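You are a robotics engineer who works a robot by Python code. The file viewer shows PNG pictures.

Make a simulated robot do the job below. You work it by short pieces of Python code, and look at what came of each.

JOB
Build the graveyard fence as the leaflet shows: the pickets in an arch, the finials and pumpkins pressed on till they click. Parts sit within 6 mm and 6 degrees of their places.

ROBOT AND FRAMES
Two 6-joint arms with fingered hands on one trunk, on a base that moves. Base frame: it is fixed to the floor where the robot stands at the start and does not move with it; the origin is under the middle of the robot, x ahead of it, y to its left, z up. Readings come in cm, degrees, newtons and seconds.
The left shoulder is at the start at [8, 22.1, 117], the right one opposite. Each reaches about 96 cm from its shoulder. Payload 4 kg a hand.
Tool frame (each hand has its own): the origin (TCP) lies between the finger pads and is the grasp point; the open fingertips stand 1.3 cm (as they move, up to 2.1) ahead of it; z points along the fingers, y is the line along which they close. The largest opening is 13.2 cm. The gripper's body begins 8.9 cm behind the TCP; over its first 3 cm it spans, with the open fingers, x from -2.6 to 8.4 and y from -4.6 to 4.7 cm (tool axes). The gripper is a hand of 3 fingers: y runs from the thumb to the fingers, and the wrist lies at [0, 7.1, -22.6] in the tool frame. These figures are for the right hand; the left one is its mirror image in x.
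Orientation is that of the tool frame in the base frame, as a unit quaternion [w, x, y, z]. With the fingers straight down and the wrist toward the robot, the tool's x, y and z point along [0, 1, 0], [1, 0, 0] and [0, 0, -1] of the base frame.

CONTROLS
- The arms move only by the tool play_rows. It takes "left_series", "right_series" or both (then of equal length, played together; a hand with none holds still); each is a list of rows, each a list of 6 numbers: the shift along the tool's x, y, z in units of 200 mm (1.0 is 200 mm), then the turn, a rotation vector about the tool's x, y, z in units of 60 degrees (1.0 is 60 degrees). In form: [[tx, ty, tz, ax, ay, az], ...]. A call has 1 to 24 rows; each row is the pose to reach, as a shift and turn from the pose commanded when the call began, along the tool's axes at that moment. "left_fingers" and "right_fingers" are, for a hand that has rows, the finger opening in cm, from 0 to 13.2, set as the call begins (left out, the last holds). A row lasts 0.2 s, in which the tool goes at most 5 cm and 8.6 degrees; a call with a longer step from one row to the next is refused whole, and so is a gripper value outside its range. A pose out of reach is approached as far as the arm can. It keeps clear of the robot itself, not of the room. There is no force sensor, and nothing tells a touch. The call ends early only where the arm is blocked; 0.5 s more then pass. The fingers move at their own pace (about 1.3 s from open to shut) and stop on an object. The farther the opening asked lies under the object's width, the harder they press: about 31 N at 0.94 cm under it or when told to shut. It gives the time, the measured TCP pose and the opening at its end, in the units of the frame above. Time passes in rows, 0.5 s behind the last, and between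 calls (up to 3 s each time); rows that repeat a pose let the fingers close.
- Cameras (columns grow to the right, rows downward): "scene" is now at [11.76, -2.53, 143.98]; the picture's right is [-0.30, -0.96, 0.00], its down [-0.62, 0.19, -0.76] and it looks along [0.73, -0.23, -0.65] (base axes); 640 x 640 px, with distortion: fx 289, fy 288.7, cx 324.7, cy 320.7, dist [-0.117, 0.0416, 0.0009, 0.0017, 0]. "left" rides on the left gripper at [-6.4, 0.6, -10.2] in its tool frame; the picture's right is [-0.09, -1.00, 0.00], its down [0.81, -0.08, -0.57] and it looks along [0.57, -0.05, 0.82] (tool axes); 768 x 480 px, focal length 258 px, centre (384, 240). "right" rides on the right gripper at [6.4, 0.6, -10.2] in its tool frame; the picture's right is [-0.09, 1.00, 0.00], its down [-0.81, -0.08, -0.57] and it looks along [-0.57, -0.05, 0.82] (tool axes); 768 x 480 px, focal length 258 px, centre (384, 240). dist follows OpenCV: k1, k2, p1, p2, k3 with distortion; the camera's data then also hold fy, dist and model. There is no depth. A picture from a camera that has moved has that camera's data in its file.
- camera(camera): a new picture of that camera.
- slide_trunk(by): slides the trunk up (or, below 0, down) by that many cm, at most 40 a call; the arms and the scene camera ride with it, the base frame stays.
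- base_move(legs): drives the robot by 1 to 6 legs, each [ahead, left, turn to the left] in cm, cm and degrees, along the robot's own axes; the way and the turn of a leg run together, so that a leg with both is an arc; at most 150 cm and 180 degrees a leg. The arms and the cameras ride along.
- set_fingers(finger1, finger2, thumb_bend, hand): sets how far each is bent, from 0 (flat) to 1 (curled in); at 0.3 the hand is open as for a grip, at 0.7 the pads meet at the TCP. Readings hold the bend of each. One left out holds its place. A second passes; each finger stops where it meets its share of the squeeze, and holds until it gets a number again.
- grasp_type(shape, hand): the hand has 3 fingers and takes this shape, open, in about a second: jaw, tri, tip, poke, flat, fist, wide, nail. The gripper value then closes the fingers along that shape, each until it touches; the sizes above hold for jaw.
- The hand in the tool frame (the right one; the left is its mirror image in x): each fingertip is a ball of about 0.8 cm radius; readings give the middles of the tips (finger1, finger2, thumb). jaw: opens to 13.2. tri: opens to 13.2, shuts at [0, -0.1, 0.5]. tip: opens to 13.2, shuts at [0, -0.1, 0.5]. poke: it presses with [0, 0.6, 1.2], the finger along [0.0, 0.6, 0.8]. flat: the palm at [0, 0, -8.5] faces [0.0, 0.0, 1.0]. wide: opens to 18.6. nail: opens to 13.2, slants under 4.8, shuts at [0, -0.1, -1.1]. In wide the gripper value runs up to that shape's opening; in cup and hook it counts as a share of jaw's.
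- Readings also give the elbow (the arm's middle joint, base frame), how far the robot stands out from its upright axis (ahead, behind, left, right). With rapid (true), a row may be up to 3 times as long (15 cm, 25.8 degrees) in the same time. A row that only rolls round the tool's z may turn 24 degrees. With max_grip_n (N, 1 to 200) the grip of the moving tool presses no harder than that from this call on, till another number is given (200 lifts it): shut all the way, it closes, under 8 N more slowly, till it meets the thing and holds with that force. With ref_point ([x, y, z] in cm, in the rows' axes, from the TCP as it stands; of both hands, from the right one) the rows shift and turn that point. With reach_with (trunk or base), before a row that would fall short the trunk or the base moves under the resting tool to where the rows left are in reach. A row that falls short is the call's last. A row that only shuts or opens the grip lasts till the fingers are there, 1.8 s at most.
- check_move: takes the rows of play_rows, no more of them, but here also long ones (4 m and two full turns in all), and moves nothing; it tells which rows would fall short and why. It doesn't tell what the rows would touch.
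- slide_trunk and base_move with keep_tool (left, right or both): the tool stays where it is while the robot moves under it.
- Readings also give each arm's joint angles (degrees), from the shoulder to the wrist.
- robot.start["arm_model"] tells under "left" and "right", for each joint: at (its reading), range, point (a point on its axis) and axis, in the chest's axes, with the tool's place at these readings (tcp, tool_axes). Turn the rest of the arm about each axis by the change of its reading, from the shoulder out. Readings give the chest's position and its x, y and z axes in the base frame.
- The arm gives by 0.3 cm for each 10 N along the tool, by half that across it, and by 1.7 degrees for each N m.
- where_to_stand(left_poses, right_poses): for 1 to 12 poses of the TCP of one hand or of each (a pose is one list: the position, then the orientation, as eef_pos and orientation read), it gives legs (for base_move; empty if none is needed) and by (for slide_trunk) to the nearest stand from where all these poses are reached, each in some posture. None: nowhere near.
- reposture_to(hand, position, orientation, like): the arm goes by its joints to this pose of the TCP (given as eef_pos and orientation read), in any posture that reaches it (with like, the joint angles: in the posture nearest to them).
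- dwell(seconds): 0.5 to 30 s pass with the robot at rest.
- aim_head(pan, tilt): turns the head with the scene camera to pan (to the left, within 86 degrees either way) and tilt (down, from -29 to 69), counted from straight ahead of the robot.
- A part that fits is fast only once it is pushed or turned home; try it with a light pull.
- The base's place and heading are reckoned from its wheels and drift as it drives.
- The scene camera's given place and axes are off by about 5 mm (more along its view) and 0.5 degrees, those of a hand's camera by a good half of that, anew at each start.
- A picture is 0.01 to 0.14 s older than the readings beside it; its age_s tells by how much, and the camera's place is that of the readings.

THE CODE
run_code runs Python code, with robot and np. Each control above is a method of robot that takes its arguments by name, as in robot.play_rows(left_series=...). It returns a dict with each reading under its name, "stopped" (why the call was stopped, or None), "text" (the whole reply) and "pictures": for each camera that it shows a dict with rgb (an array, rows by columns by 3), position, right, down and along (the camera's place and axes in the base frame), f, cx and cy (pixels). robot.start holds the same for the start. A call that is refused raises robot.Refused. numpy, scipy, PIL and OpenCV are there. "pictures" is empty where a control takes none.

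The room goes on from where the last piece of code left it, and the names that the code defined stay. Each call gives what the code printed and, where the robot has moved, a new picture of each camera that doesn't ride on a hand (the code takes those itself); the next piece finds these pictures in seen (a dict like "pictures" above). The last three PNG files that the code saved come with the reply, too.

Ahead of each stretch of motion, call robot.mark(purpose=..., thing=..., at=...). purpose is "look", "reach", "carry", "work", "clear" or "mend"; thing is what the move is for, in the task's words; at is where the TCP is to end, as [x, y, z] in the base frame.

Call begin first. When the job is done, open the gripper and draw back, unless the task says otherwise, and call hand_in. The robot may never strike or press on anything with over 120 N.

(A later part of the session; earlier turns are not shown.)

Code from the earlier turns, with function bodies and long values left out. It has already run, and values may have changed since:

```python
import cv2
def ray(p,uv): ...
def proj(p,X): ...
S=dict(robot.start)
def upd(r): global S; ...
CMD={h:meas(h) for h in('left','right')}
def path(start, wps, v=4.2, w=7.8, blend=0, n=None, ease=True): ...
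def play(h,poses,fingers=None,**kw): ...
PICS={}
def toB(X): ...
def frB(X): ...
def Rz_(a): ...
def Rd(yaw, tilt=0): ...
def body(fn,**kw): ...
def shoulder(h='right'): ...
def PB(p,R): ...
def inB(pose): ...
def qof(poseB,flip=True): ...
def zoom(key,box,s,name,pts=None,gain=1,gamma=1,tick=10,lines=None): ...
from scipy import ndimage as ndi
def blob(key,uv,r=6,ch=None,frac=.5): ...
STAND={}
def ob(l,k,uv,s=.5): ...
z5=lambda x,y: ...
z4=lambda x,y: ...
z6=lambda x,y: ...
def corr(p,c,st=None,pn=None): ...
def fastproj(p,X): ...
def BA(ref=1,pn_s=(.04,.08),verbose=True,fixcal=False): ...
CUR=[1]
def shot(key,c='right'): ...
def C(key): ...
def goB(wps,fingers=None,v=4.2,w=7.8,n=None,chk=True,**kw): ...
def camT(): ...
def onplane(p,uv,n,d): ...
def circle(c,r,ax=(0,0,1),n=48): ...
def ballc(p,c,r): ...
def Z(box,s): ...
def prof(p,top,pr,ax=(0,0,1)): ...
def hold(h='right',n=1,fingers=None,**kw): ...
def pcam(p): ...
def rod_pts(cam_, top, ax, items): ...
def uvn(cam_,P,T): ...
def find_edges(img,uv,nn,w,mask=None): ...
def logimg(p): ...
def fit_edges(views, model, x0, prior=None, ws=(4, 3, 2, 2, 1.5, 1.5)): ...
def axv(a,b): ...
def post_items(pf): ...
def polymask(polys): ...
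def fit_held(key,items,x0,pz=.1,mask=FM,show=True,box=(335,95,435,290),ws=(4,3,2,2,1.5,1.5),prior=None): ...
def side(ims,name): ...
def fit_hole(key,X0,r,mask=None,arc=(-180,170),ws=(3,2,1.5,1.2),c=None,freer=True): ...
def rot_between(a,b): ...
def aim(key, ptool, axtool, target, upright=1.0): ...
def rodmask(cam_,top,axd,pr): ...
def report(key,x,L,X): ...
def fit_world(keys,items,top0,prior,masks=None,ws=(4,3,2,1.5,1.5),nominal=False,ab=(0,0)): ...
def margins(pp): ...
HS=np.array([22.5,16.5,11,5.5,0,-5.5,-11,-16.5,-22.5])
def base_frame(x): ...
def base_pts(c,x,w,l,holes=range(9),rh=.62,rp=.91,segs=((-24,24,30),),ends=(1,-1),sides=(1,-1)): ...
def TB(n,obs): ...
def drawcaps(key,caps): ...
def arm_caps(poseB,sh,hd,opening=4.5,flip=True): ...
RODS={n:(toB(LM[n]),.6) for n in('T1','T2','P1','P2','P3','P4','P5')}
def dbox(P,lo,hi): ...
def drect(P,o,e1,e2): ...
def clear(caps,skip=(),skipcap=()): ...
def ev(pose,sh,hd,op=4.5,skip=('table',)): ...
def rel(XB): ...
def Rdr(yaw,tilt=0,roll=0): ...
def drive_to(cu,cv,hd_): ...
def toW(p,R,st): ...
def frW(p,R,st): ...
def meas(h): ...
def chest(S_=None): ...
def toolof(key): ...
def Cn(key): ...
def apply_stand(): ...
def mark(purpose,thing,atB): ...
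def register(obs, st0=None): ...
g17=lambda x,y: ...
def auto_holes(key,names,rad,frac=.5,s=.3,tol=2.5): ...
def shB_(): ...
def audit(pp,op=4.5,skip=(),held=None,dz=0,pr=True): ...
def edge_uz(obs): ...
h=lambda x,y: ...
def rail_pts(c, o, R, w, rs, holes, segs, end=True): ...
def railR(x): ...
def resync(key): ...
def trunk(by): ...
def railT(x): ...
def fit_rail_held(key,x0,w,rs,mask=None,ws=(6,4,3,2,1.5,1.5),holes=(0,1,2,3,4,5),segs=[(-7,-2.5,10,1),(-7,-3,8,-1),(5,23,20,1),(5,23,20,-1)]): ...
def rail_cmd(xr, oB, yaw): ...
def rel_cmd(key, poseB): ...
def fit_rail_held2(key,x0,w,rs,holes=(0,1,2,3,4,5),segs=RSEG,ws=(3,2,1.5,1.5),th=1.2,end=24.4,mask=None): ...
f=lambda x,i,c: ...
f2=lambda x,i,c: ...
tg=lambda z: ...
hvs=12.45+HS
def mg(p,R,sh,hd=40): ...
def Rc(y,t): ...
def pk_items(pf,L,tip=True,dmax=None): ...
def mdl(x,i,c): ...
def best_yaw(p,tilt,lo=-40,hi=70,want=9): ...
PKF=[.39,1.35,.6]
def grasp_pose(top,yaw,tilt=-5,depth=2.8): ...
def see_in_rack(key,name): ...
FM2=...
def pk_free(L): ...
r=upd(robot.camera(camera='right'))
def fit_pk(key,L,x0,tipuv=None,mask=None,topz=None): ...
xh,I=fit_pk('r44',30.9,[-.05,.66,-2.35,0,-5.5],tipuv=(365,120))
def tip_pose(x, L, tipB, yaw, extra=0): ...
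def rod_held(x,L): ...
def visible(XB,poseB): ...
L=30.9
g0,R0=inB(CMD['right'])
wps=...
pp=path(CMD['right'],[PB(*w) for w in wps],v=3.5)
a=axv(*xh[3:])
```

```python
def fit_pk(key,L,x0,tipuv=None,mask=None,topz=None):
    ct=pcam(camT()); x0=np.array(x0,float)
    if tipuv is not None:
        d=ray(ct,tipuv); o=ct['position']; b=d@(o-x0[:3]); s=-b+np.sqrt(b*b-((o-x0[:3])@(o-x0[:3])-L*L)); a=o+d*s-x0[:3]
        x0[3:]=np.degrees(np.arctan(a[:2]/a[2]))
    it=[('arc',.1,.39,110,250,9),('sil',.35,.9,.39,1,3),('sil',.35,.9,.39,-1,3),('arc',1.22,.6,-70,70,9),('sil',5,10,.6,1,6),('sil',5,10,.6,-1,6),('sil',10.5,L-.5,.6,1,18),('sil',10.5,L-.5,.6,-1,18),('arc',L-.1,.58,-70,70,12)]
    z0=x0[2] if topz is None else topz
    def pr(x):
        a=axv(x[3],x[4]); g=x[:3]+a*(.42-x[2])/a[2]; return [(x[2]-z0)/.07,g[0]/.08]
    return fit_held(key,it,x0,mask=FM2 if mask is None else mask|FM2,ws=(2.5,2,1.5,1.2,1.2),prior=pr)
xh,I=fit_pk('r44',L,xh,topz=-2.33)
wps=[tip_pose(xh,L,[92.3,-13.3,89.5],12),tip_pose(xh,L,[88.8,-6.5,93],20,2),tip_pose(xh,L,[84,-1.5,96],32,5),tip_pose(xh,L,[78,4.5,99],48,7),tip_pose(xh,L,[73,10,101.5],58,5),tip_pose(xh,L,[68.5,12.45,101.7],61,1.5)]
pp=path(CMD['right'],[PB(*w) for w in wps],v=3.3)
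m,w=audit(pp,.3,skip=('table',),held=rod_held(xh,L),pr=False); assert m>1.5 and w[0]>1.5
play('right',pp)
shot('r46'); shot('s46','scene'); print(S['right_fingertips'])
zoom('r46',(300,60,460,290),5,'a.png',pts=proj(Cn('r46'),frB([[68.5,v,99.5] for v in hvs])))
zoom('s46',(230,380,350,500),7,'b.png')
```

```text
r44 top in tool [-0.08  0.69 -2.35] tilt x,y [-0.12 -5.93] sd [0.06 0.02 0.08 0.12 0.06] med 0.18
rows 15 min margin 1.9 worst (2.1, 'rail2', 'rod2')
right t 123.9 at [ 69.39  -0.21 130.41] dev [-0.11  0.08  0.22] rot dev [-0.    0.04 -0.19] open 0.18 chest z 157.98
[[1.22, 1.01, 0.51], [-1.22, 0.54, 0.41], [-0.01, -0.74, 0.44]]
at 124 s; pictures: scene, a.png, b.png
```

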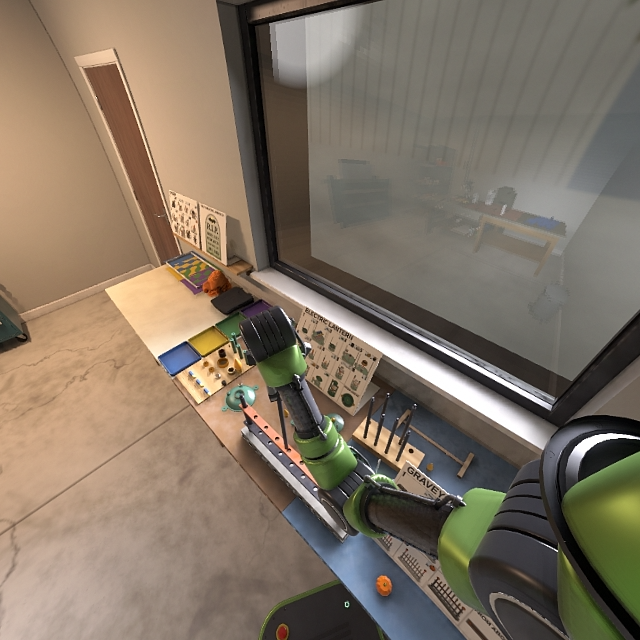

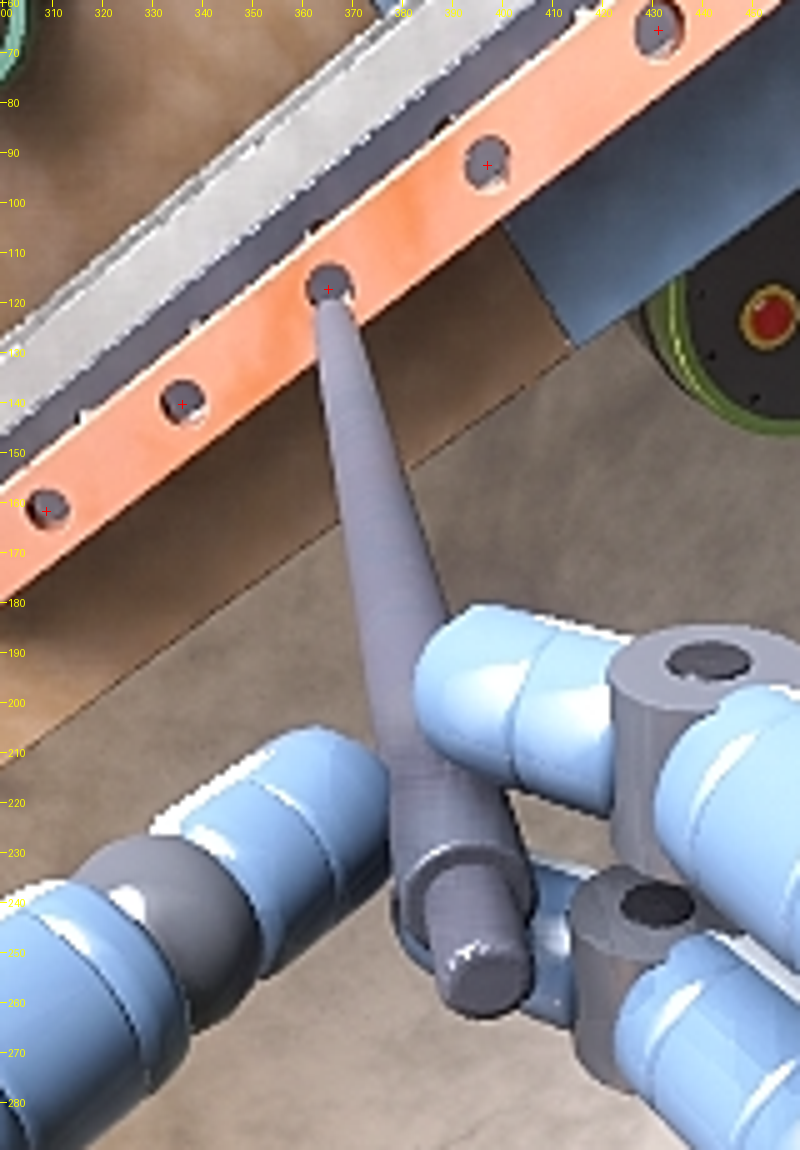

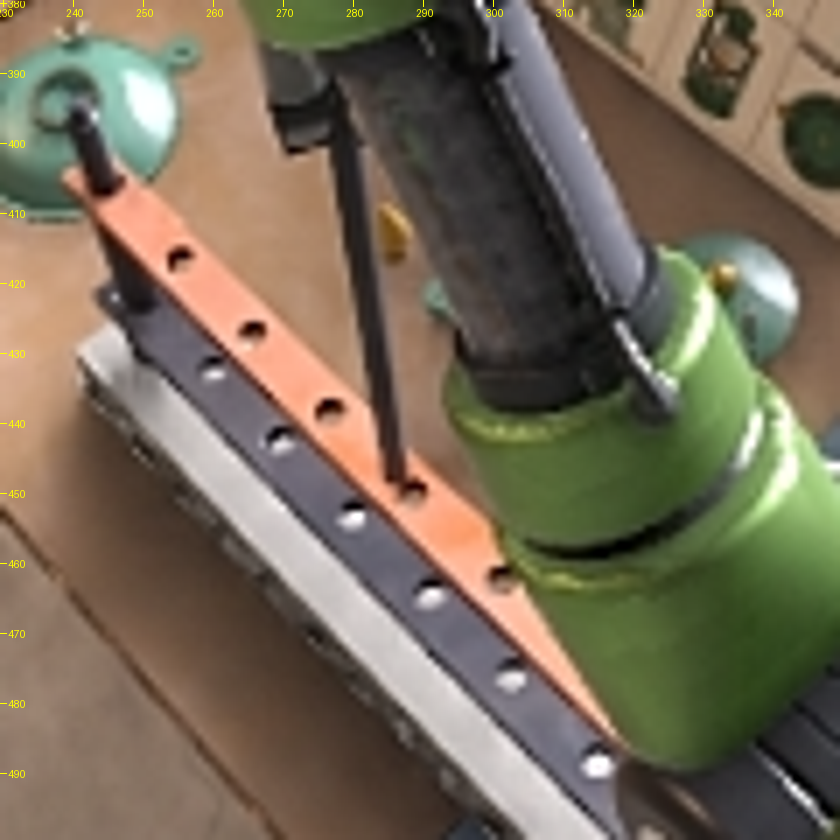

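```python
PLACED={}
def world_rodmask(c,tops):
    m=np.zeros((480,768),np.uint8)
    for t_,r in tops:
        P=frB([[t_[0],t_[1],z] for z in np.linspace(99.5,t_[2],8)]); zc=(P-c['position'])@c['along']
        if zc.min()<1.5: P=P[zc>1.5]; zc=zc[zc>1.5]
        for q,d in zip(fastproj(c,P)[:-1],zip(fastproj(c,P)[1:],zc[1:])): cv2.line(m,tuple(np.clip(q,-3000,3000).round().astype(int).tolist()),tuple(np.clip(d[0],-3000,3000).round().astype(int).tolist()),1,int(2*r*258/d[1]*1.25+4))
    return m
HANDM=polymask([[(374,186),(386,176),(480,180),(600,215),(640,480),(150,480),(150,270),(300,225),(352,202),(372,204)]])
def fit_red(key,x=None,L=None,x0=(68.5,12.45,99.5,-.1),extra=None):
    c=pcam(Cn(key)); m=HANDM|world_rodmask(c,[(t_,.6) for t_ in PLACED.values()]+[(RODS[n][0],.8) for n in('postL','postR')])
    if x is not None: m=m|rodmask(pcam(camT()),x[:3],axv(*x[3:]),[(0,.6),(L,.6)])
    f=lambda x,i,c:rail_pts(c,frB(x[:3]),railR(np.r_[x[:4],0,0]),1.3,(.86,.68),[i for i in range(1,8) if i not in PLACED],[(-23,23,70,1),(-23,23,70,-1)])
    xx,sd,e=fit_edges([(c,logimg(PICS[key]),m)],f,x0,lambda x:[(x[2]-99.5)/.1,(x[3]+.1)/.3,(x[1]-12.45)/.3],ws=(3,2,1.5,1.2,1.2)); print(key,'red rail',xx,'sd',sd,'med %.2f'%e)
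    uv=fastproj(c,f(xx,0,c)[0]); ok=(uv[:,0]>0)&(uv[:,0]<767)&(uv[:,1]>0)&(uv[:,1]<479); uv=uv[ok]; uv=uv[m[uv[:,1].astype(int),uv[:,0].astype(int)]==0]
    return xx,uv
def holeB(xx,i): return xx[:3]+Rz_(np.radians(xx[3]))@[0,HS[i],0]
x46,I=fit_pk('r46',L,xh,tipuv=(366.3,122.5),topz=-2.33)
xx,uv=fit_red('r46',x46,L); Hh=holeB(xx,4)
report('r46',x46,L,frB(Hh))
cs=pcam(Cn('s46'))
f=lambda x,i,c:rail_pts(c,frB(x[:3]),railR(np.r_[x[:4],0,0]),1.3,(.86,.68),(1,2,3,5),[(-6,19,24,-1),(4,19,14,1)])
xs,sd,e=fit_edges([(cs,logimg(PICS['s46']),None)],f,[68.35,12.5,99.5,-.1],lambda x:[(x[2]-99.5)/.02,(x[3]+.1)/.1],ws=(2,1.5,1.2)); print('red in s46',xs)
pa,Ra=inB(toolof('r46')); sh_=holeB(xs,4)-Hh
Ls=[]
for LL in(29.9,30.4,30.9,31.4,31.9):
    ct=pcam(camT()); tp=x46[:3]+axv(*x46[3:])*L; d=tp-ct['position']; tp2=ct['position']+d*(1+(LL-L)/np.linalg.norm(d))
    P=frB(pa+Ra@tp2+sh_); Ls.append(fastproj(cs,circle(P,.55))); print(LL,proj(cs,P))
side([I,zoom('r46',(320,70,420,170),7,None,pts=uv),zoom('s46',(276,436,298,458),20,None,lines=[Ls[0],(Ls[2],(255,255,0)),(Ls[4],(0,255,255))],tick=5)],'a.png')
```

```text
r46 top in tool [-0.12  0.71 -2.34] tilt x,y [-1.   -5.83] sd [0.05 0.01 0.06 0.1  0.05] med 0.13
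r46 red rail [68.53 12.41 99.49 -0.07] sd [0.01 0.01 0.05 0.04] med 0.28
tip [ 68.08  12.66 101.63] hole [68.53 12.41 99.49] tip-hole [-0.45  0.25  2.15] lean of foot u,v deg [-0.07  1.56]
red in s46 [68.43 12.47 99.5  -0.07]
29.9 [286.39 445.69]
30.4 [286.26 446.52]
30.9 [286.13 447.33]
31.4 [286.   448.14]
31.9 [285.87 448.95]
at 124 s; pictures: a.png
```

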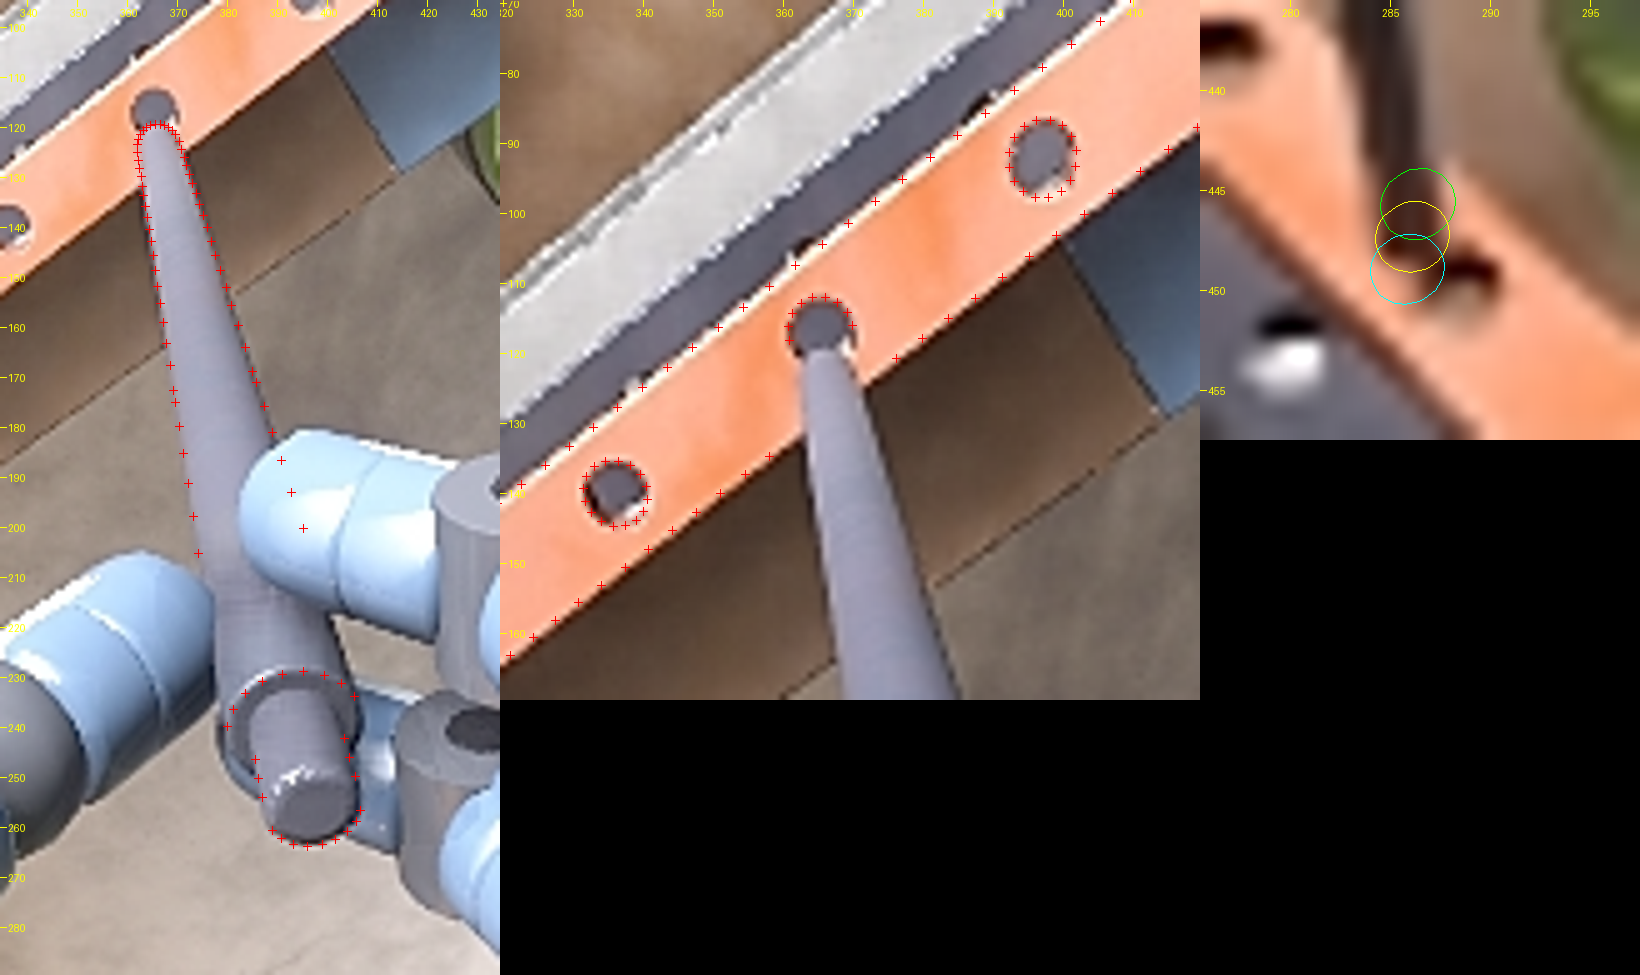

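```python
ax=axv(*x46[3:]); tip=x46[:3]+ax*L
t=aim('r46',tip,ax,frB(Hh+[0,0,.6]),upright=0)
play('right',path(CMD['right'],[t],n=2))
shot('r47')
x47,I=fit_pk('r47',L,x46,topz=-2.33); xx,uv=fit_red('r47',x47,L); Hh=holeB(xx,4); report('r47',x47,L,frB(Hh))
side([I,zoom('r47',(340,95,390,145),14,None,pts=uv)],'a.png')
```

```text
right t 124.8 at [ 69.93  -0.61 128.69] dev [0.03 0.   0.05] rot dev [ 0.14  0.11 -0.31] open 0.18 chest z 157.98
r47 top in tool [-0.13  0.73 -2.35] tilt x,y [-0.85 -5.95] sd [0.05 0.01 0.07 0.1  0.05] med 0.15
r47 red rail [68.51 12.35 99.43 -0.06] sd [0.01 0.01 0.05 0.05] med 0.20
tip [ 68.58  12.44 100.09] hole [68.51 12.35 99.43] tip-hole [0.07 0.09 0.66] lean of foot u,v deg [0.17 1.68]
at 125 s; pictures: scene, a.png
```

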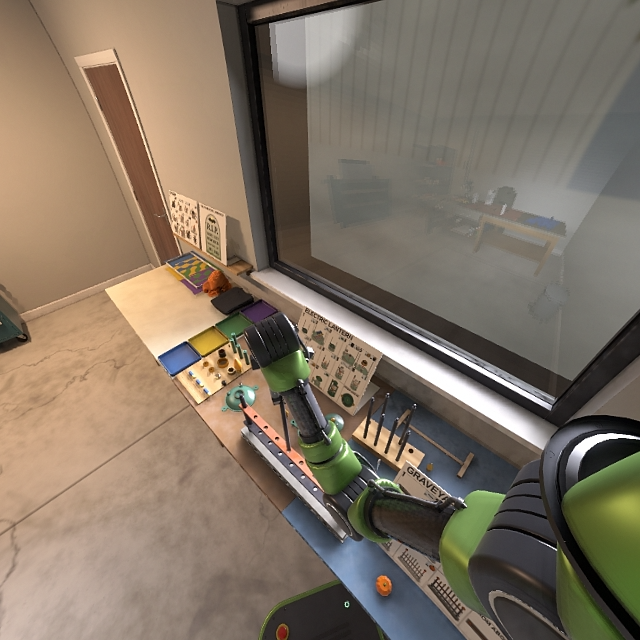

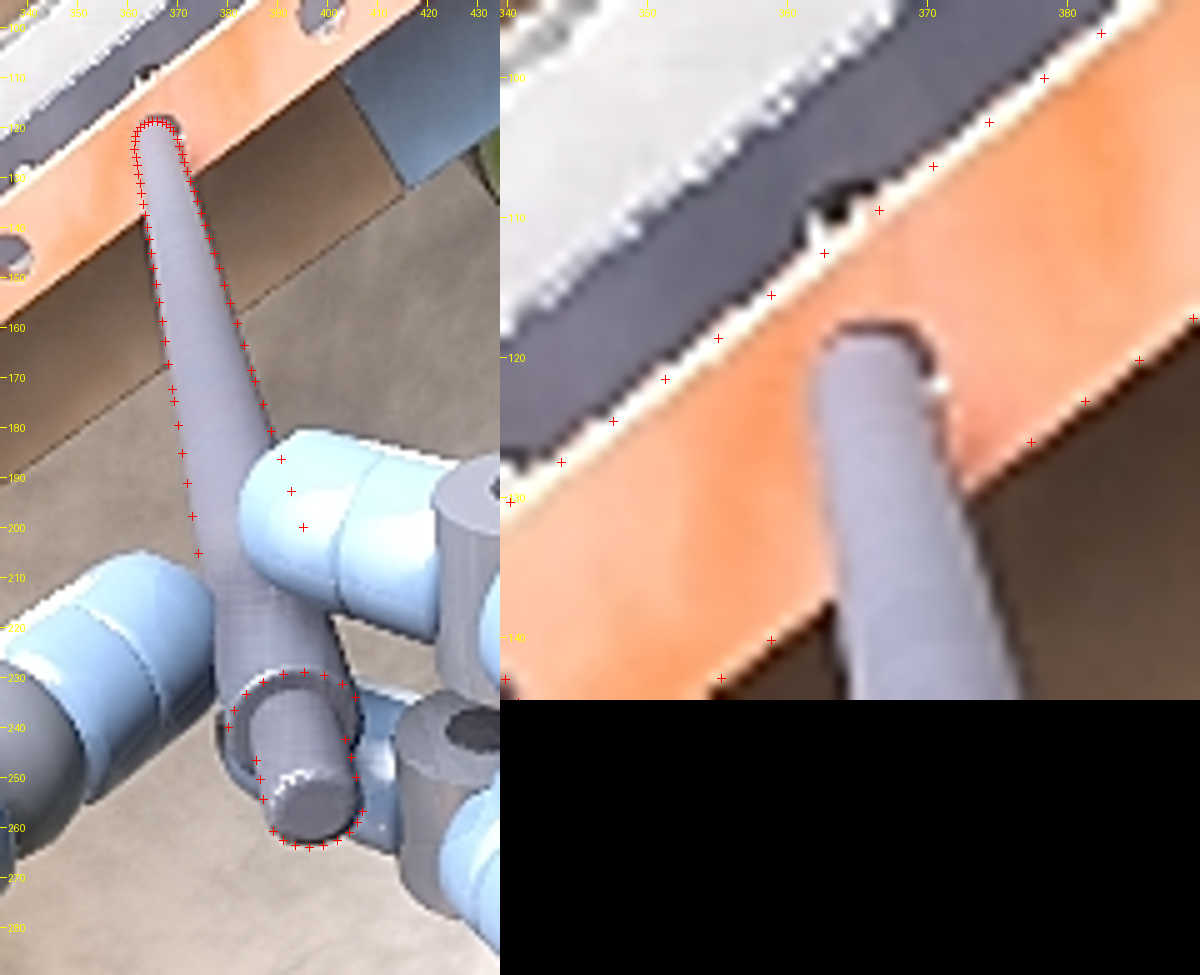

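```python
def ins_rows(key,x,L,Hh,steps):
    ax=axv(*x[3:]); tip=x[:3]+ax*L
    return [aim(key,tip,ax,frB([Hh[0],Hh[1],Hh[2]+dz]),upright=u_) for dz,u_ in steps]
pp=ins_rows('r47',x47,L,Hh,[(.4,0),(0,0),(-.6,0),(-1.6,0),(-3.4,.35),(-5.8,.75),(-8.2,1),(-9.7,1)])
m,w=audit(pp,.3,skip=('table',),pr=False)
play('right',pp)
shot('r48'); shot('s48','scene'); print(S['right_fingertips'])
zoom('r48',(300,60,460,290),5,'a.png')
zoom('s48',(240,400,340,500),8,'b.png')
```

```text
rows 8 min margin 4.3 worst (13.8, 'postR', 'fore1')
right t 127.3 at [ 70.03   0.15 118.4 ] dev [-0.01  0.03  0.11] rot dev [ 0.24 -0.17 -0.21] open 0.17 chest z 157.98
[[1.22, 1.01, 0.51], [-1.22, 0.54, 0.41], [-0.01, -0.74, 0.44]]
at 127 s; pictures: scene, a.png, b.png
```

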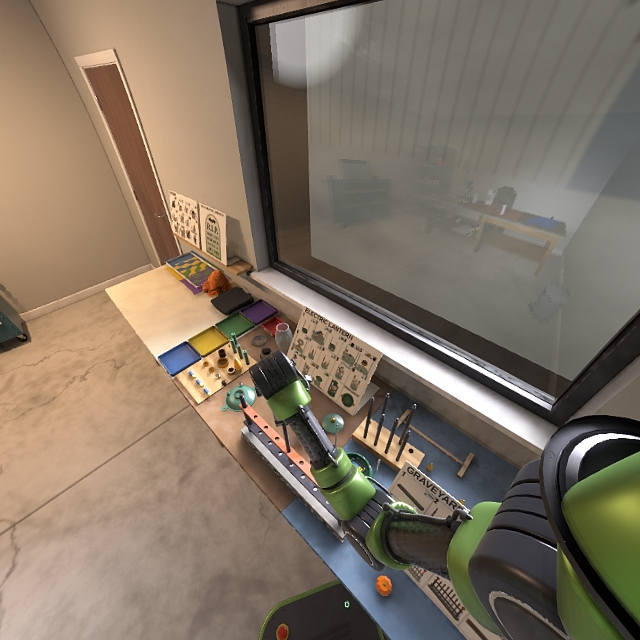

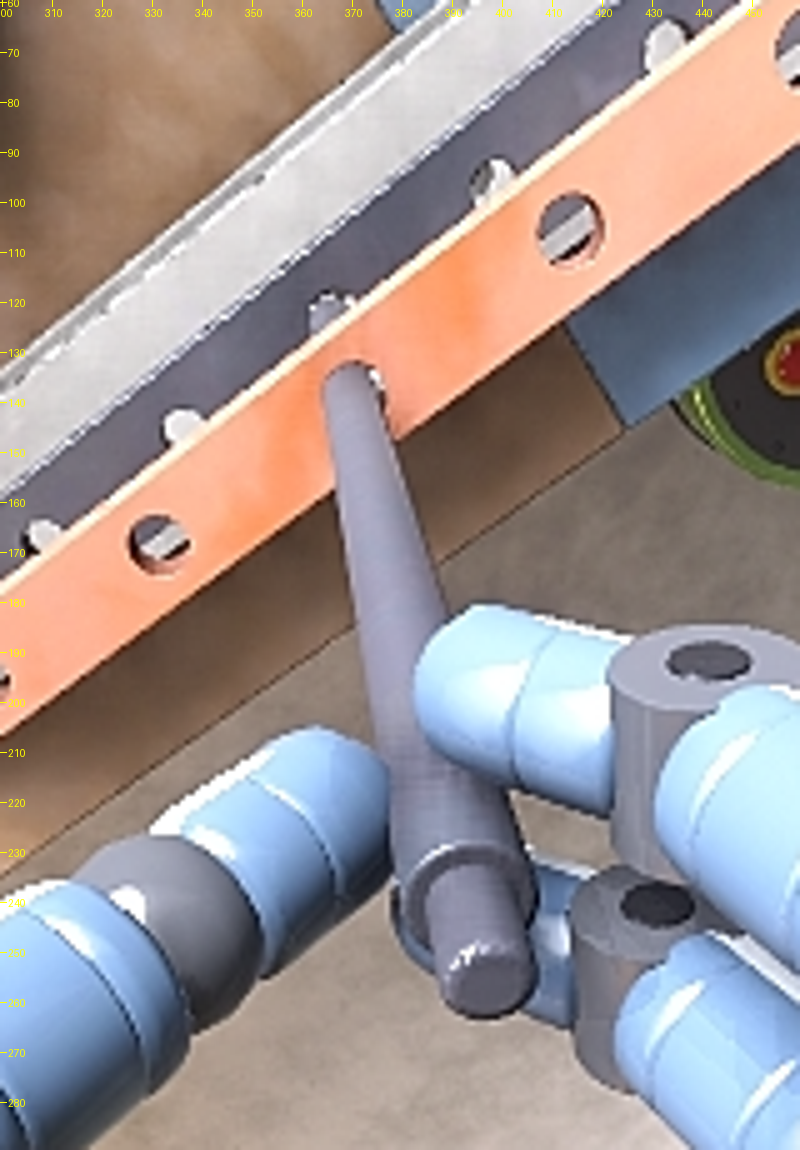

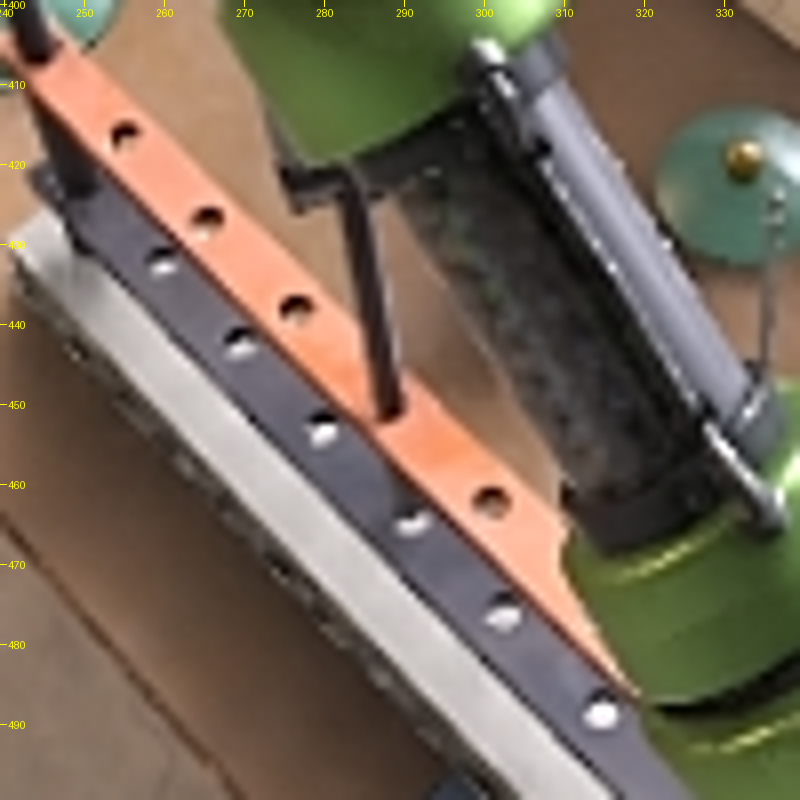

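```python
def redmask(key,xx):
    c=pcam(Cn(key)); m=np.zeros((480,768),np.uint8); R=railR(np.r_[xx[:4],0,0]); o=frB(xx[:3])
    for v in np.arange(-24,24,2.):
        P=np.array([o+R@[a,b,z] for a in(-1.35,1.35) for b in(v,v+2) for z in(0,-1.15)])
        if ((P-c['position'])@c['along']).min()>1: cv2.fillConvexPoly(m,cv2.convexHull(np.clip(fastproj(c,P),-3000,3000).round().astype(np.int32)),1)
    return cv2.dilate(m,np.ones((3,3),np.uint8))
x48,I=fit_pk('r48',L,x47,topz=-2.33,mask=redmask('r48',xx)); xx,uv=fit_red('r48',x48,L); Hh=holeB(xx,4); report('r48',x48,L,frB(Hh))
pp=ins_rows('r48',x48,L,Hh,[(z-Hh[2],1) for z in(89.3,88.7,87.8,86.2,84.6,83.9,83.2,82.2,81.2,80.65)])
print([np.round(inB(p)[0]-inB(CMD['right'])[0],2) for p in pp[:1]])
play('right',pp)
shot('r49'); print(S['right_fingertips'])
x49,I=fit_held('r49',pk_items(PKF,12,tip=False)[:6],x48,mask=FM2,ws=(3,2,1.5),prior=lambda x:[(x[2]-x48[2])/.5,(x[0]-x48[0])/.05,(x[3]-x48[3])/.3])
side([zoom('r48',(335,95,435,290),5,None),I],'a.png')
```

```text
r48 top in tool [-0.14  0.72 -2.33] tilt x,y [-0.84 -5.97] sd [0.05 0.01 0.06 0.11 0.08] med 0.23
r48 red rail [68.56 12.39 99.42  0.01] sd [0.01 0.01 0.03 0.04] med 0.13
tip [68.64 12.55 89.66] hole [68.56 12.39 99.42] tip-hole [ 0.08  0.16 -9.76] lean of foot u,v deg [0.23 0.29]
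[array([ 0.03, -0.02, -0.37])]
right t 129.9 at [ 70.05   0.11 109.44] dev [-0.02  0.01  0.17] rot dev [ 0.03 -0.03 -0.21] open 0.17 chest z 157.98
[[1.22, 1.01, 0.51], [-1.22, 0.54, 0.41], [-0.01, -0.74, 0.44]]
r49 top in tool [-0.14  0.76 -2.45] tilt x,y [-0.82 -6.21] sd [0.05 0.02 0.08 0.3  0.2 ] med 0.18
at 130 s; pictures: scene, a.png
```

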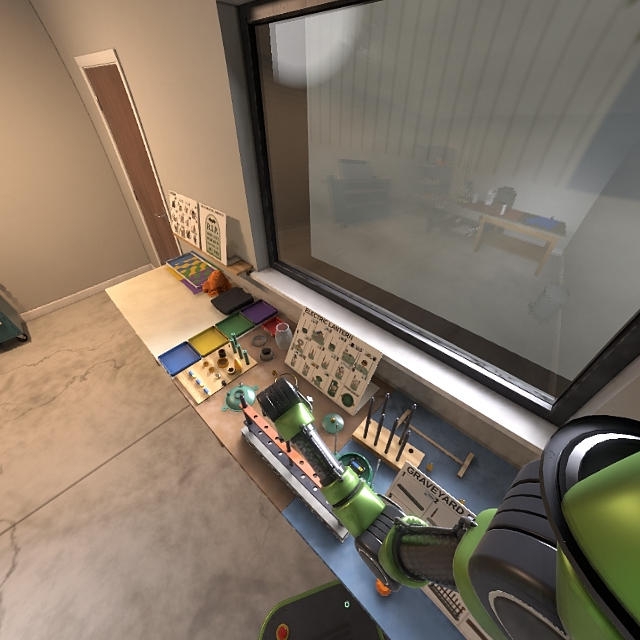

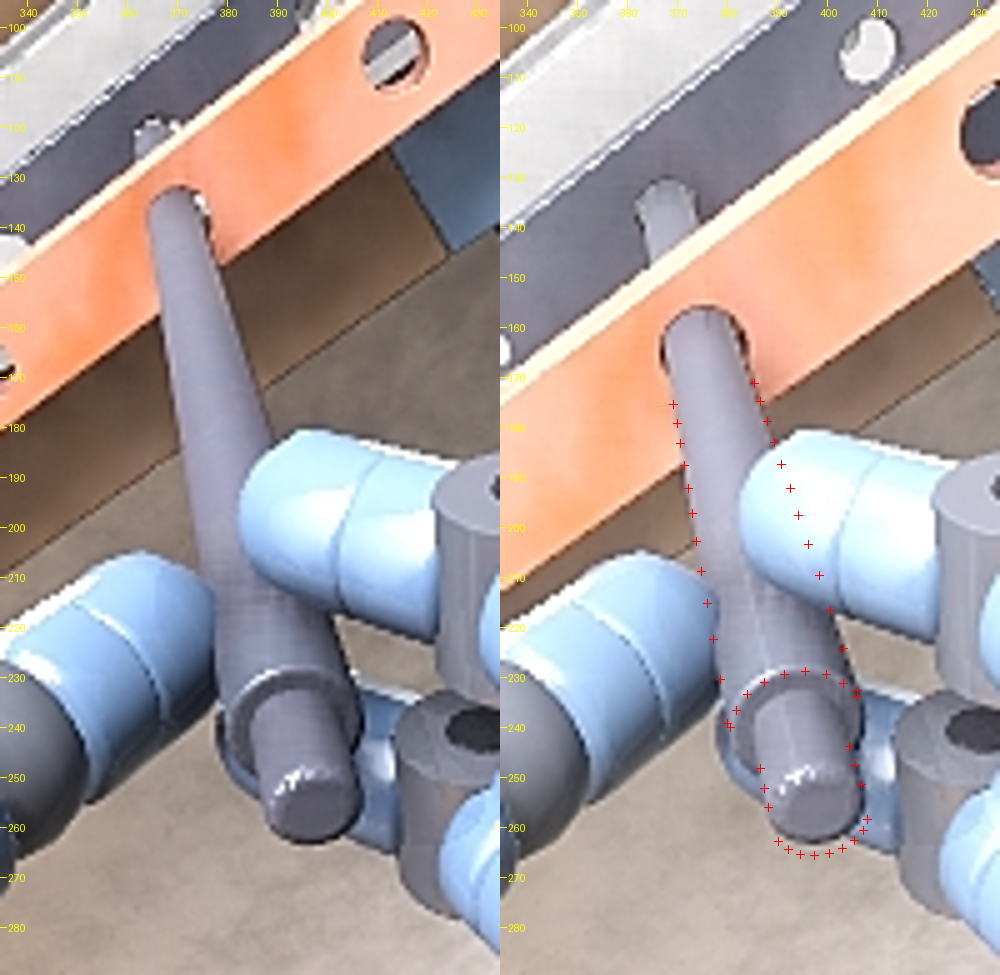

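```python
NK=[50]
def nk(c='r'): NK[0]+=1; return c+str(NK[0])
def release_and_reach(idx,L,name,yaw,via,thing):
    mark('clear','picket',inB(CMD['right'])[0]+[0,0,6])
    hold(fingers=3.0); k=nk(); shot(k)
    top=np.array([68.53,hvs[idx],80.7+L]); 
    x,P_=fit_world([k],[('arc',.1,.39,110,250,9),('sil',.35,.9,.39,1,3),('sil',.35,.9,.39,-1,3),('arc',1.22,.6,-70,70,9),('sil',1.6,top[2]-100,.6,1,14),('sil',1.6,top[2]-100,.6,-1,14),('arc',top[2]-99.5,.6,-60,60,7)],top,lambda x:[(x[2]-top[2])/.4,x[3]/.3,x[4]/.3],nominal=True,ws=(4,3,2,1.5,1.2))
    I=zoom(k,(335,95,435,290),5,None,pts=P_[0])
    PLACED[idx]=top; RODS['F%d'%idx]=(top,.6)
    if name is None: return None,[I]
    g,Rg=grasp_pose(RODS[name][0],yaw,-5.5); g0,R0=inB(CMD['right'])
    up=max(g0[2]+5.5,113.8 if abs(idx-4)<3 else 0)
    wps=[(g0+[0,0,4.5],R0)]+[(np.array(p,float),Rd(y,-2)) for p,y in via]+[(g+[0,0,7.2],Rg)]
    pp=path(CMD['right'],[PB(*w) for w in wps],v=4.4)
    m,w=audit(pp,3.0,skip=('table','rail2','F%d'%idx),pr=False); assert m>2 and w[0]>.7
    m,w=audit(pp[3:],3.0,skip=('table',),pr=False); assert w[0]>.7
    mark('reach',thing,g)
    play('right',pp); k=nk(); shot(k)
    xk,I2=see_in_rack(k,name)
    return (k,xk),[I,I2]
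st,ims=release_and_reach(4,30.9,'P1',26,[((74,11,117.5),50),((88,4,117.5),32)],'second-longest picket')
side(ims,'a.png')
```

```text
right t 131.1 at [ 70.1    0.16 109.54] dev [0.04 0.06 0.27] rot dev [ 0.14 -0.07 -0.21] open 2.87 chest z 157.98
['r51'] top [ 68.29  12.48 111.64] lean u,v [-1.72  0.67] sd [0.06 0.03 0.09 0.25 0.15] med 0.18
rows 10 min margin 12.5 worst (3.7, 'P1', 'thc')
rows 7 min margin 12.7 worst (3.7, 'P1', 'thc')
right t 133.8 at [ 94.51 -15.13 113.99] dev [ 0.03 -0.04  0.14] rot dev [-0.01  0.07 -0.02] open 2.84 chest z 157.86
['r52'] top [ 95.1    2.16 109.06] lean u,v [-0.22  0.1 ] sd [0.02 0.03 0.05 0.07 0.09] med 0.10
at 134 s; pictures: scene, a.png
```

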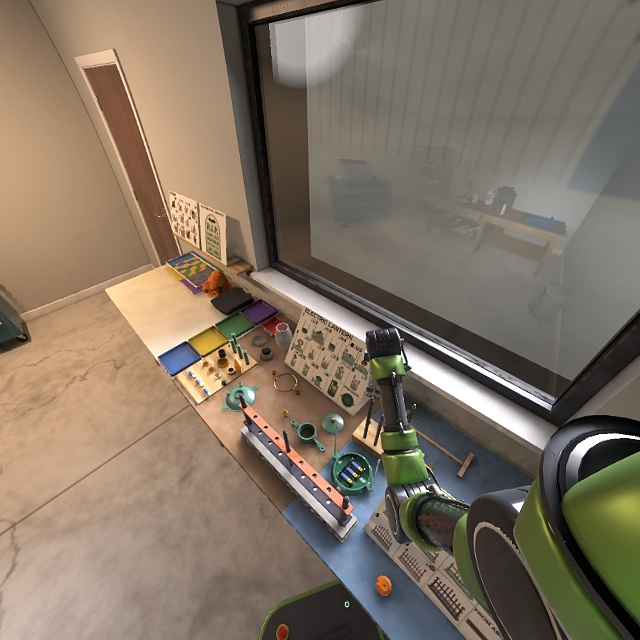

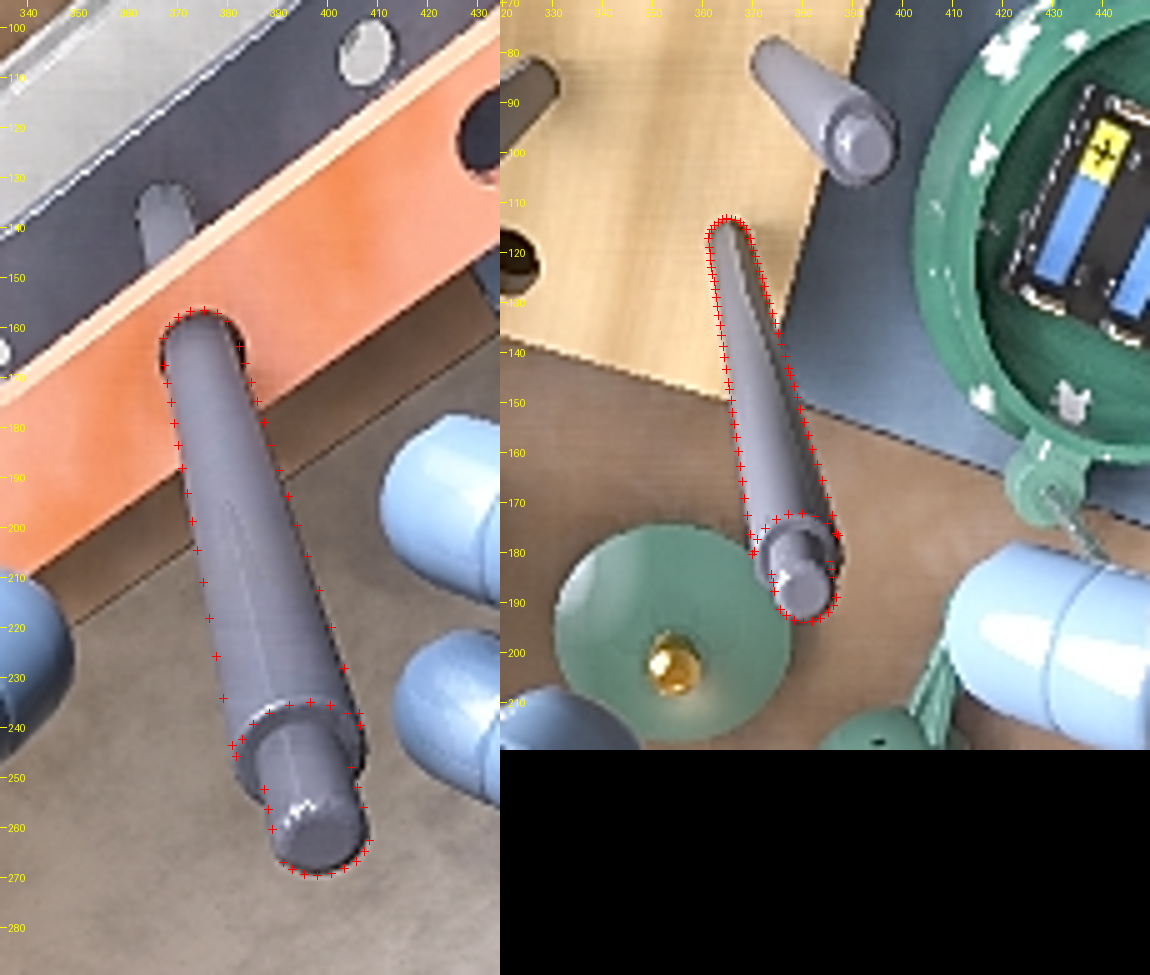

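```python
def grasp_picket(st,name,yaw):
    k,xk=st; g,Rg=grasp_pose(xk[:3],yaw,-5.7); t=rel_cmd(k,(g,Rg))
    play('right',path(CMD['right'],[t],n=3),fingers=2.2)
    hold(fingers=0,max_grip_n=6.5); print(S['right_fingertips'],S['right_bend'])
    k=nk(); shot(k); L=xk[2]-80.6
    x,I=fit_pk(k,xk[2]-83.5,[-.08,.68,-2.35,.3,-5.8],topz=-2.35); del RODS[name]
    return x,I
def carry_picket(x,L,idx,wps_,thing,go=True):
    x=np.array(x); x[3]=min(x[3],0)-.4
    g0,R0=inB(CMD['right']); pp=[PB(g0+[0,0,z],R0) for z in(.7,2,4)]
    pp+=path(pp[-1],[PB(g0+[0,0,6],R0)]+[PB(*tip_pose(x,L,*w)) for w in wps_],v=3.6,ease=True)
    m,w=audit(pp[2:],.3,skip=('table','rack'),held=rod_held(x,L),pr=not go)
    if not go: return
    assert m>1.5 and w[0]>1.0
    mark('carry',thing,[68.5,hvs[idx],80.7+L-2.35])
    play('right',pp); print(S['right_fingertips'])
    return x
def look_tip(x,L,idx,below=False,search=True):
    k=nk(); shot(k); ct=pcam(camT()); x=np.array(x)
    if search:
        # coarse search of the rod's lean by edge strength
        img=logimg(PICS[k]); G=np.sqrt(sum(ndi.gaussian_gradient_magnitude(img[...,c],.8)**2 for c in range(3))); best=(-1,)
        it=[('sil',9,L-.5,.6,1,22),('sil',9,L-.5,.6,-1,22),('arc',L-.1,.58,-80,80,22)]
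        for a in np.arange(-2.5,2.51,.15):
            for b in np.arange(-2.5,2.51,.15):
                uv=fastproj(ct,rod_pts(ct,x[:3]-[np.radians(a)*2.8,np.radians(b)*2.8,0],-axv(x[3]+a,x[4]+b),it)[0]); g=np.minimum(ndi.map_coordinates(G,[uv[:,1],uv[:,0]],order=1),.12)
                s=g[:22].mean()*g[22:44].mean()*(g[44:].mean()+.02)*np.exp(-(a*a+b*b)/18)
                if s>best[0]: best=(s,a,b)
        x[3]+=best[1];x[4]+=best[2];x[0]-=np.radians(best[1])*2.8;x[1]-=np.radians(best[2])*2.8
    xx,uv=fit_red(k,x,L)
    x2,I=fit_pk(k,L,x,topz=-2.35,mask=redmask(k,xx) if below else None)
    Hh=holeB(xx,idx); report(k,x2,L,frB(Hh))
    return (k,x2,Hh),[I,zoom(k,(335,90,405,160),10,None,pts=uv)]
L=28.4; idx=3
x,I=grasp_picket(st,'P1',26)
W=[([92,7.5,89.5],30,1),([85,13.5,94],40,3),([76,17.2,99.5],50,3),([71,17.95,101.5],54,1),([68.5,17.95,101.2],55,0)]
carry_picket(x,L,idx,W,'',go=False); side([I],'a.png')
```

```text
right t 135.1 at [ 94.28 -14.88 106.71] dev [-0.08  0.03  0.15] rot dev [ 0.06 -0.07 -0.03] open 2.19 chest z 157.86
right t 136.5 at [ 94.29 -14.86 106.71] dev [-0.07  0.05  0.15] rot dev [ 0.06 -0.07 -0.03] open 0.09 chest z 157.85
[[1.15, 0.98, 0.38], [-1.13, 0.65, 0.53], [-0.05, -0.84, 0.41]] [0.69, 0.7, 0.71]
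r53 top in tool [-0.2   0.72 -2.33] tilt x,y [ 0.5  -6.02] sd [0.06 0.02 0.07 0.12 0.06] med 0.12
0 [ 95.5    2.2  110.56] m 14 D 51.3 [  10.  101.  -14.  -84. -158.] [(3.7, 'P3', 'rod'), (4.5, 'lantern', 'rod2')]
1 [ 95.5    2.2  112.35] m 14 D 50.5 [  10.  103.  -14.  -86. -158.] [(3.7, 'P3', 'rod'), (4.8, 'lantern', 'rod2')]
2 [ 94.46   3.95 114.12] m 13 D 50.3 [   7.  104.  -14.  -88. -159.] [(5.0, 'lantern', 'rod2'), (5.7, 'P3', 'rod')]
3 [ 92.27   7.14 115.41] m 15 D 50.9 [   3.  102.  -16.  -90. -157.] [(4.8, 'lantern', 'rod2'), (8.1, 'lanL', 'rod')]
4 [ 90.07   9.23 116.86] m 15 D 50.6 [  -1.  103.  -16.  -91. -157.] [(6.2, 'lantern', 'rod2'), (6.8, 'lanL', 'rod')]
5 [ 87.47  11.03 118.3 ] m 14 D 50.2 [  -4.  104.  -16.  -92. -158.] [(6.1, 'lanL', 'rod'), (8.3, 'lantern', 'rod2')]
6 [ 84.78  12.59 119.81] m 14 D 49.7 [  -8.  105.  -17.  -94. -158.] [(6.5, 'lanL', 'rod2'), (10.4, 'lantern', 'rod2')]
7 [ 82.13  13.89 121.48] m 13 D 49.3 [ -11.  106.  -17.  -96. -159.] [(7.7, 'lanL', 'rod2'), (12.0, 'rail2', 'rod2')]
8 [ 79.4   14.99 123.26] m 13 D 48.9 [ -14.  107.  -17.  -99. -159.] [(9.3, 'rail2', 'rod2'), (9.4, 'lanL', 'rod2')]
9 [ 76.59  16.02 124.96] m 12 D 48.7 [ -17.  107.  -17. -101. -160.] [(6.5, 'rail2', 'rod2'), (7.7, 'F4', 'rod')]
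10 [ 73.71  17.07 126.63] m 12 D 49.0 [ -21.  107.  -17. -103. -160.] [(3.7, 'rail2', 'rod2'), (5.8, 'F4', 'rod2')]
11 [ 70.64  17.95 127.5 ] m 10 D 49.7 [ -24.  105.  -17. -105. -160.] [(2.0, 'rail2', 'rod2'), (4.5, 'F4', 'rod2')]
12 [ 68.95  18.21 127.21] m 9 D 50.1 [ -26.  104.  -18. -106. -159.] [(1.6, 'rail2', 'rod2'), (4.3, 'F4', 'rod2')]
rows 13 min margin 9.5 worst (1.6, 'rail2', 'rod2')
at 137 s; pictures: scene, a.png
```

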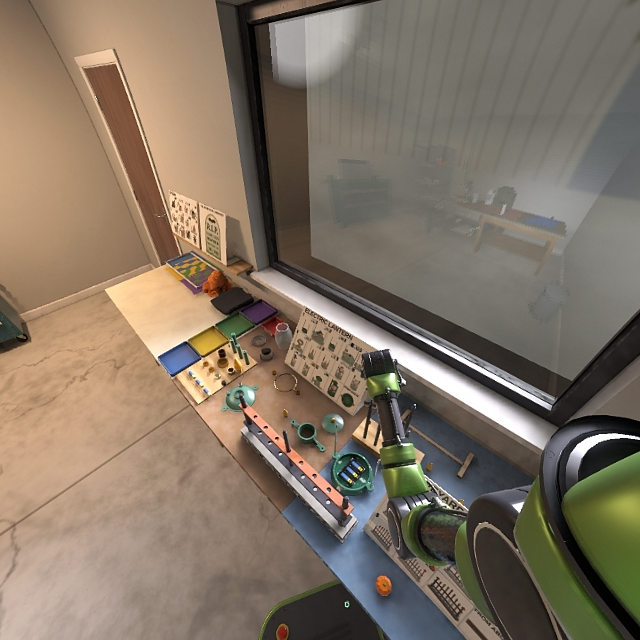

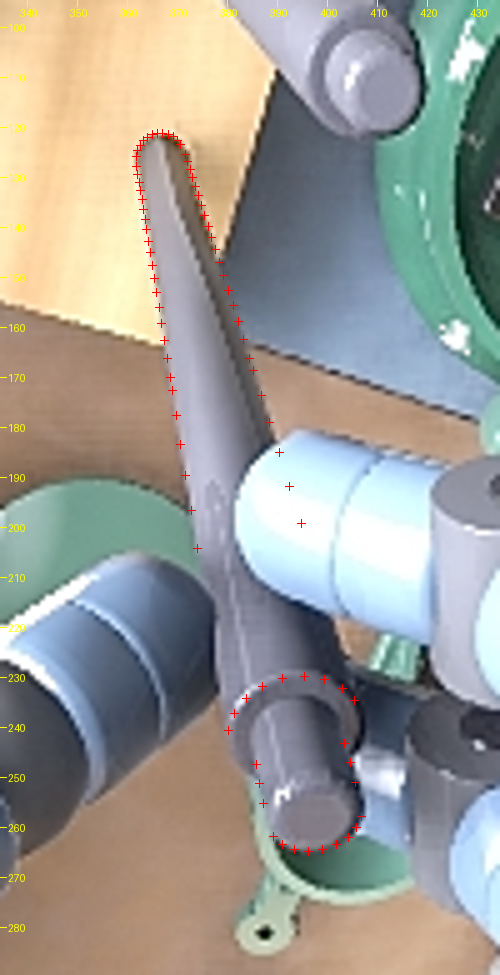

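```python
x=carry_picket(x,L,idx,W,'second-longest picket, left')
st2,ims=look_tip(x,L,idx); side(ims,'a.png')
```

```text
rows 13 min margin 9.5 worst (1.6, 'rail2', 'rod2')
right t 140.2 at [ 71.12   5.59 127.41] dev [ 0.03 -0.    0.2 ] rot dev [-0.09  0.1  -0.12] open 0.12 chest z 158.0
[[1.15, 0.98, 0.38], [-1.16, 0.56, 0.38], [0.06, -0.8, 0.31]]
r54 red rail [68.55 12.57 99.58 -0.17] sd [0.01 0.02 0.05 0.05] med 0.19
r54 top in tool [-0.06  0.89 -2.36] tilt x,y [-2.12 -8.  ] sd [0.05 0.01 0.07 0.13 0.06] med 0.15
tip [ 68.42  19.02 101.44] hole [68.57 18.07 99.58] tip-hole [-0.15  0.95  1.86] lean of foot u,v deg [-0.26  2.39]
at 140 s; pictures: scene, a.png
```

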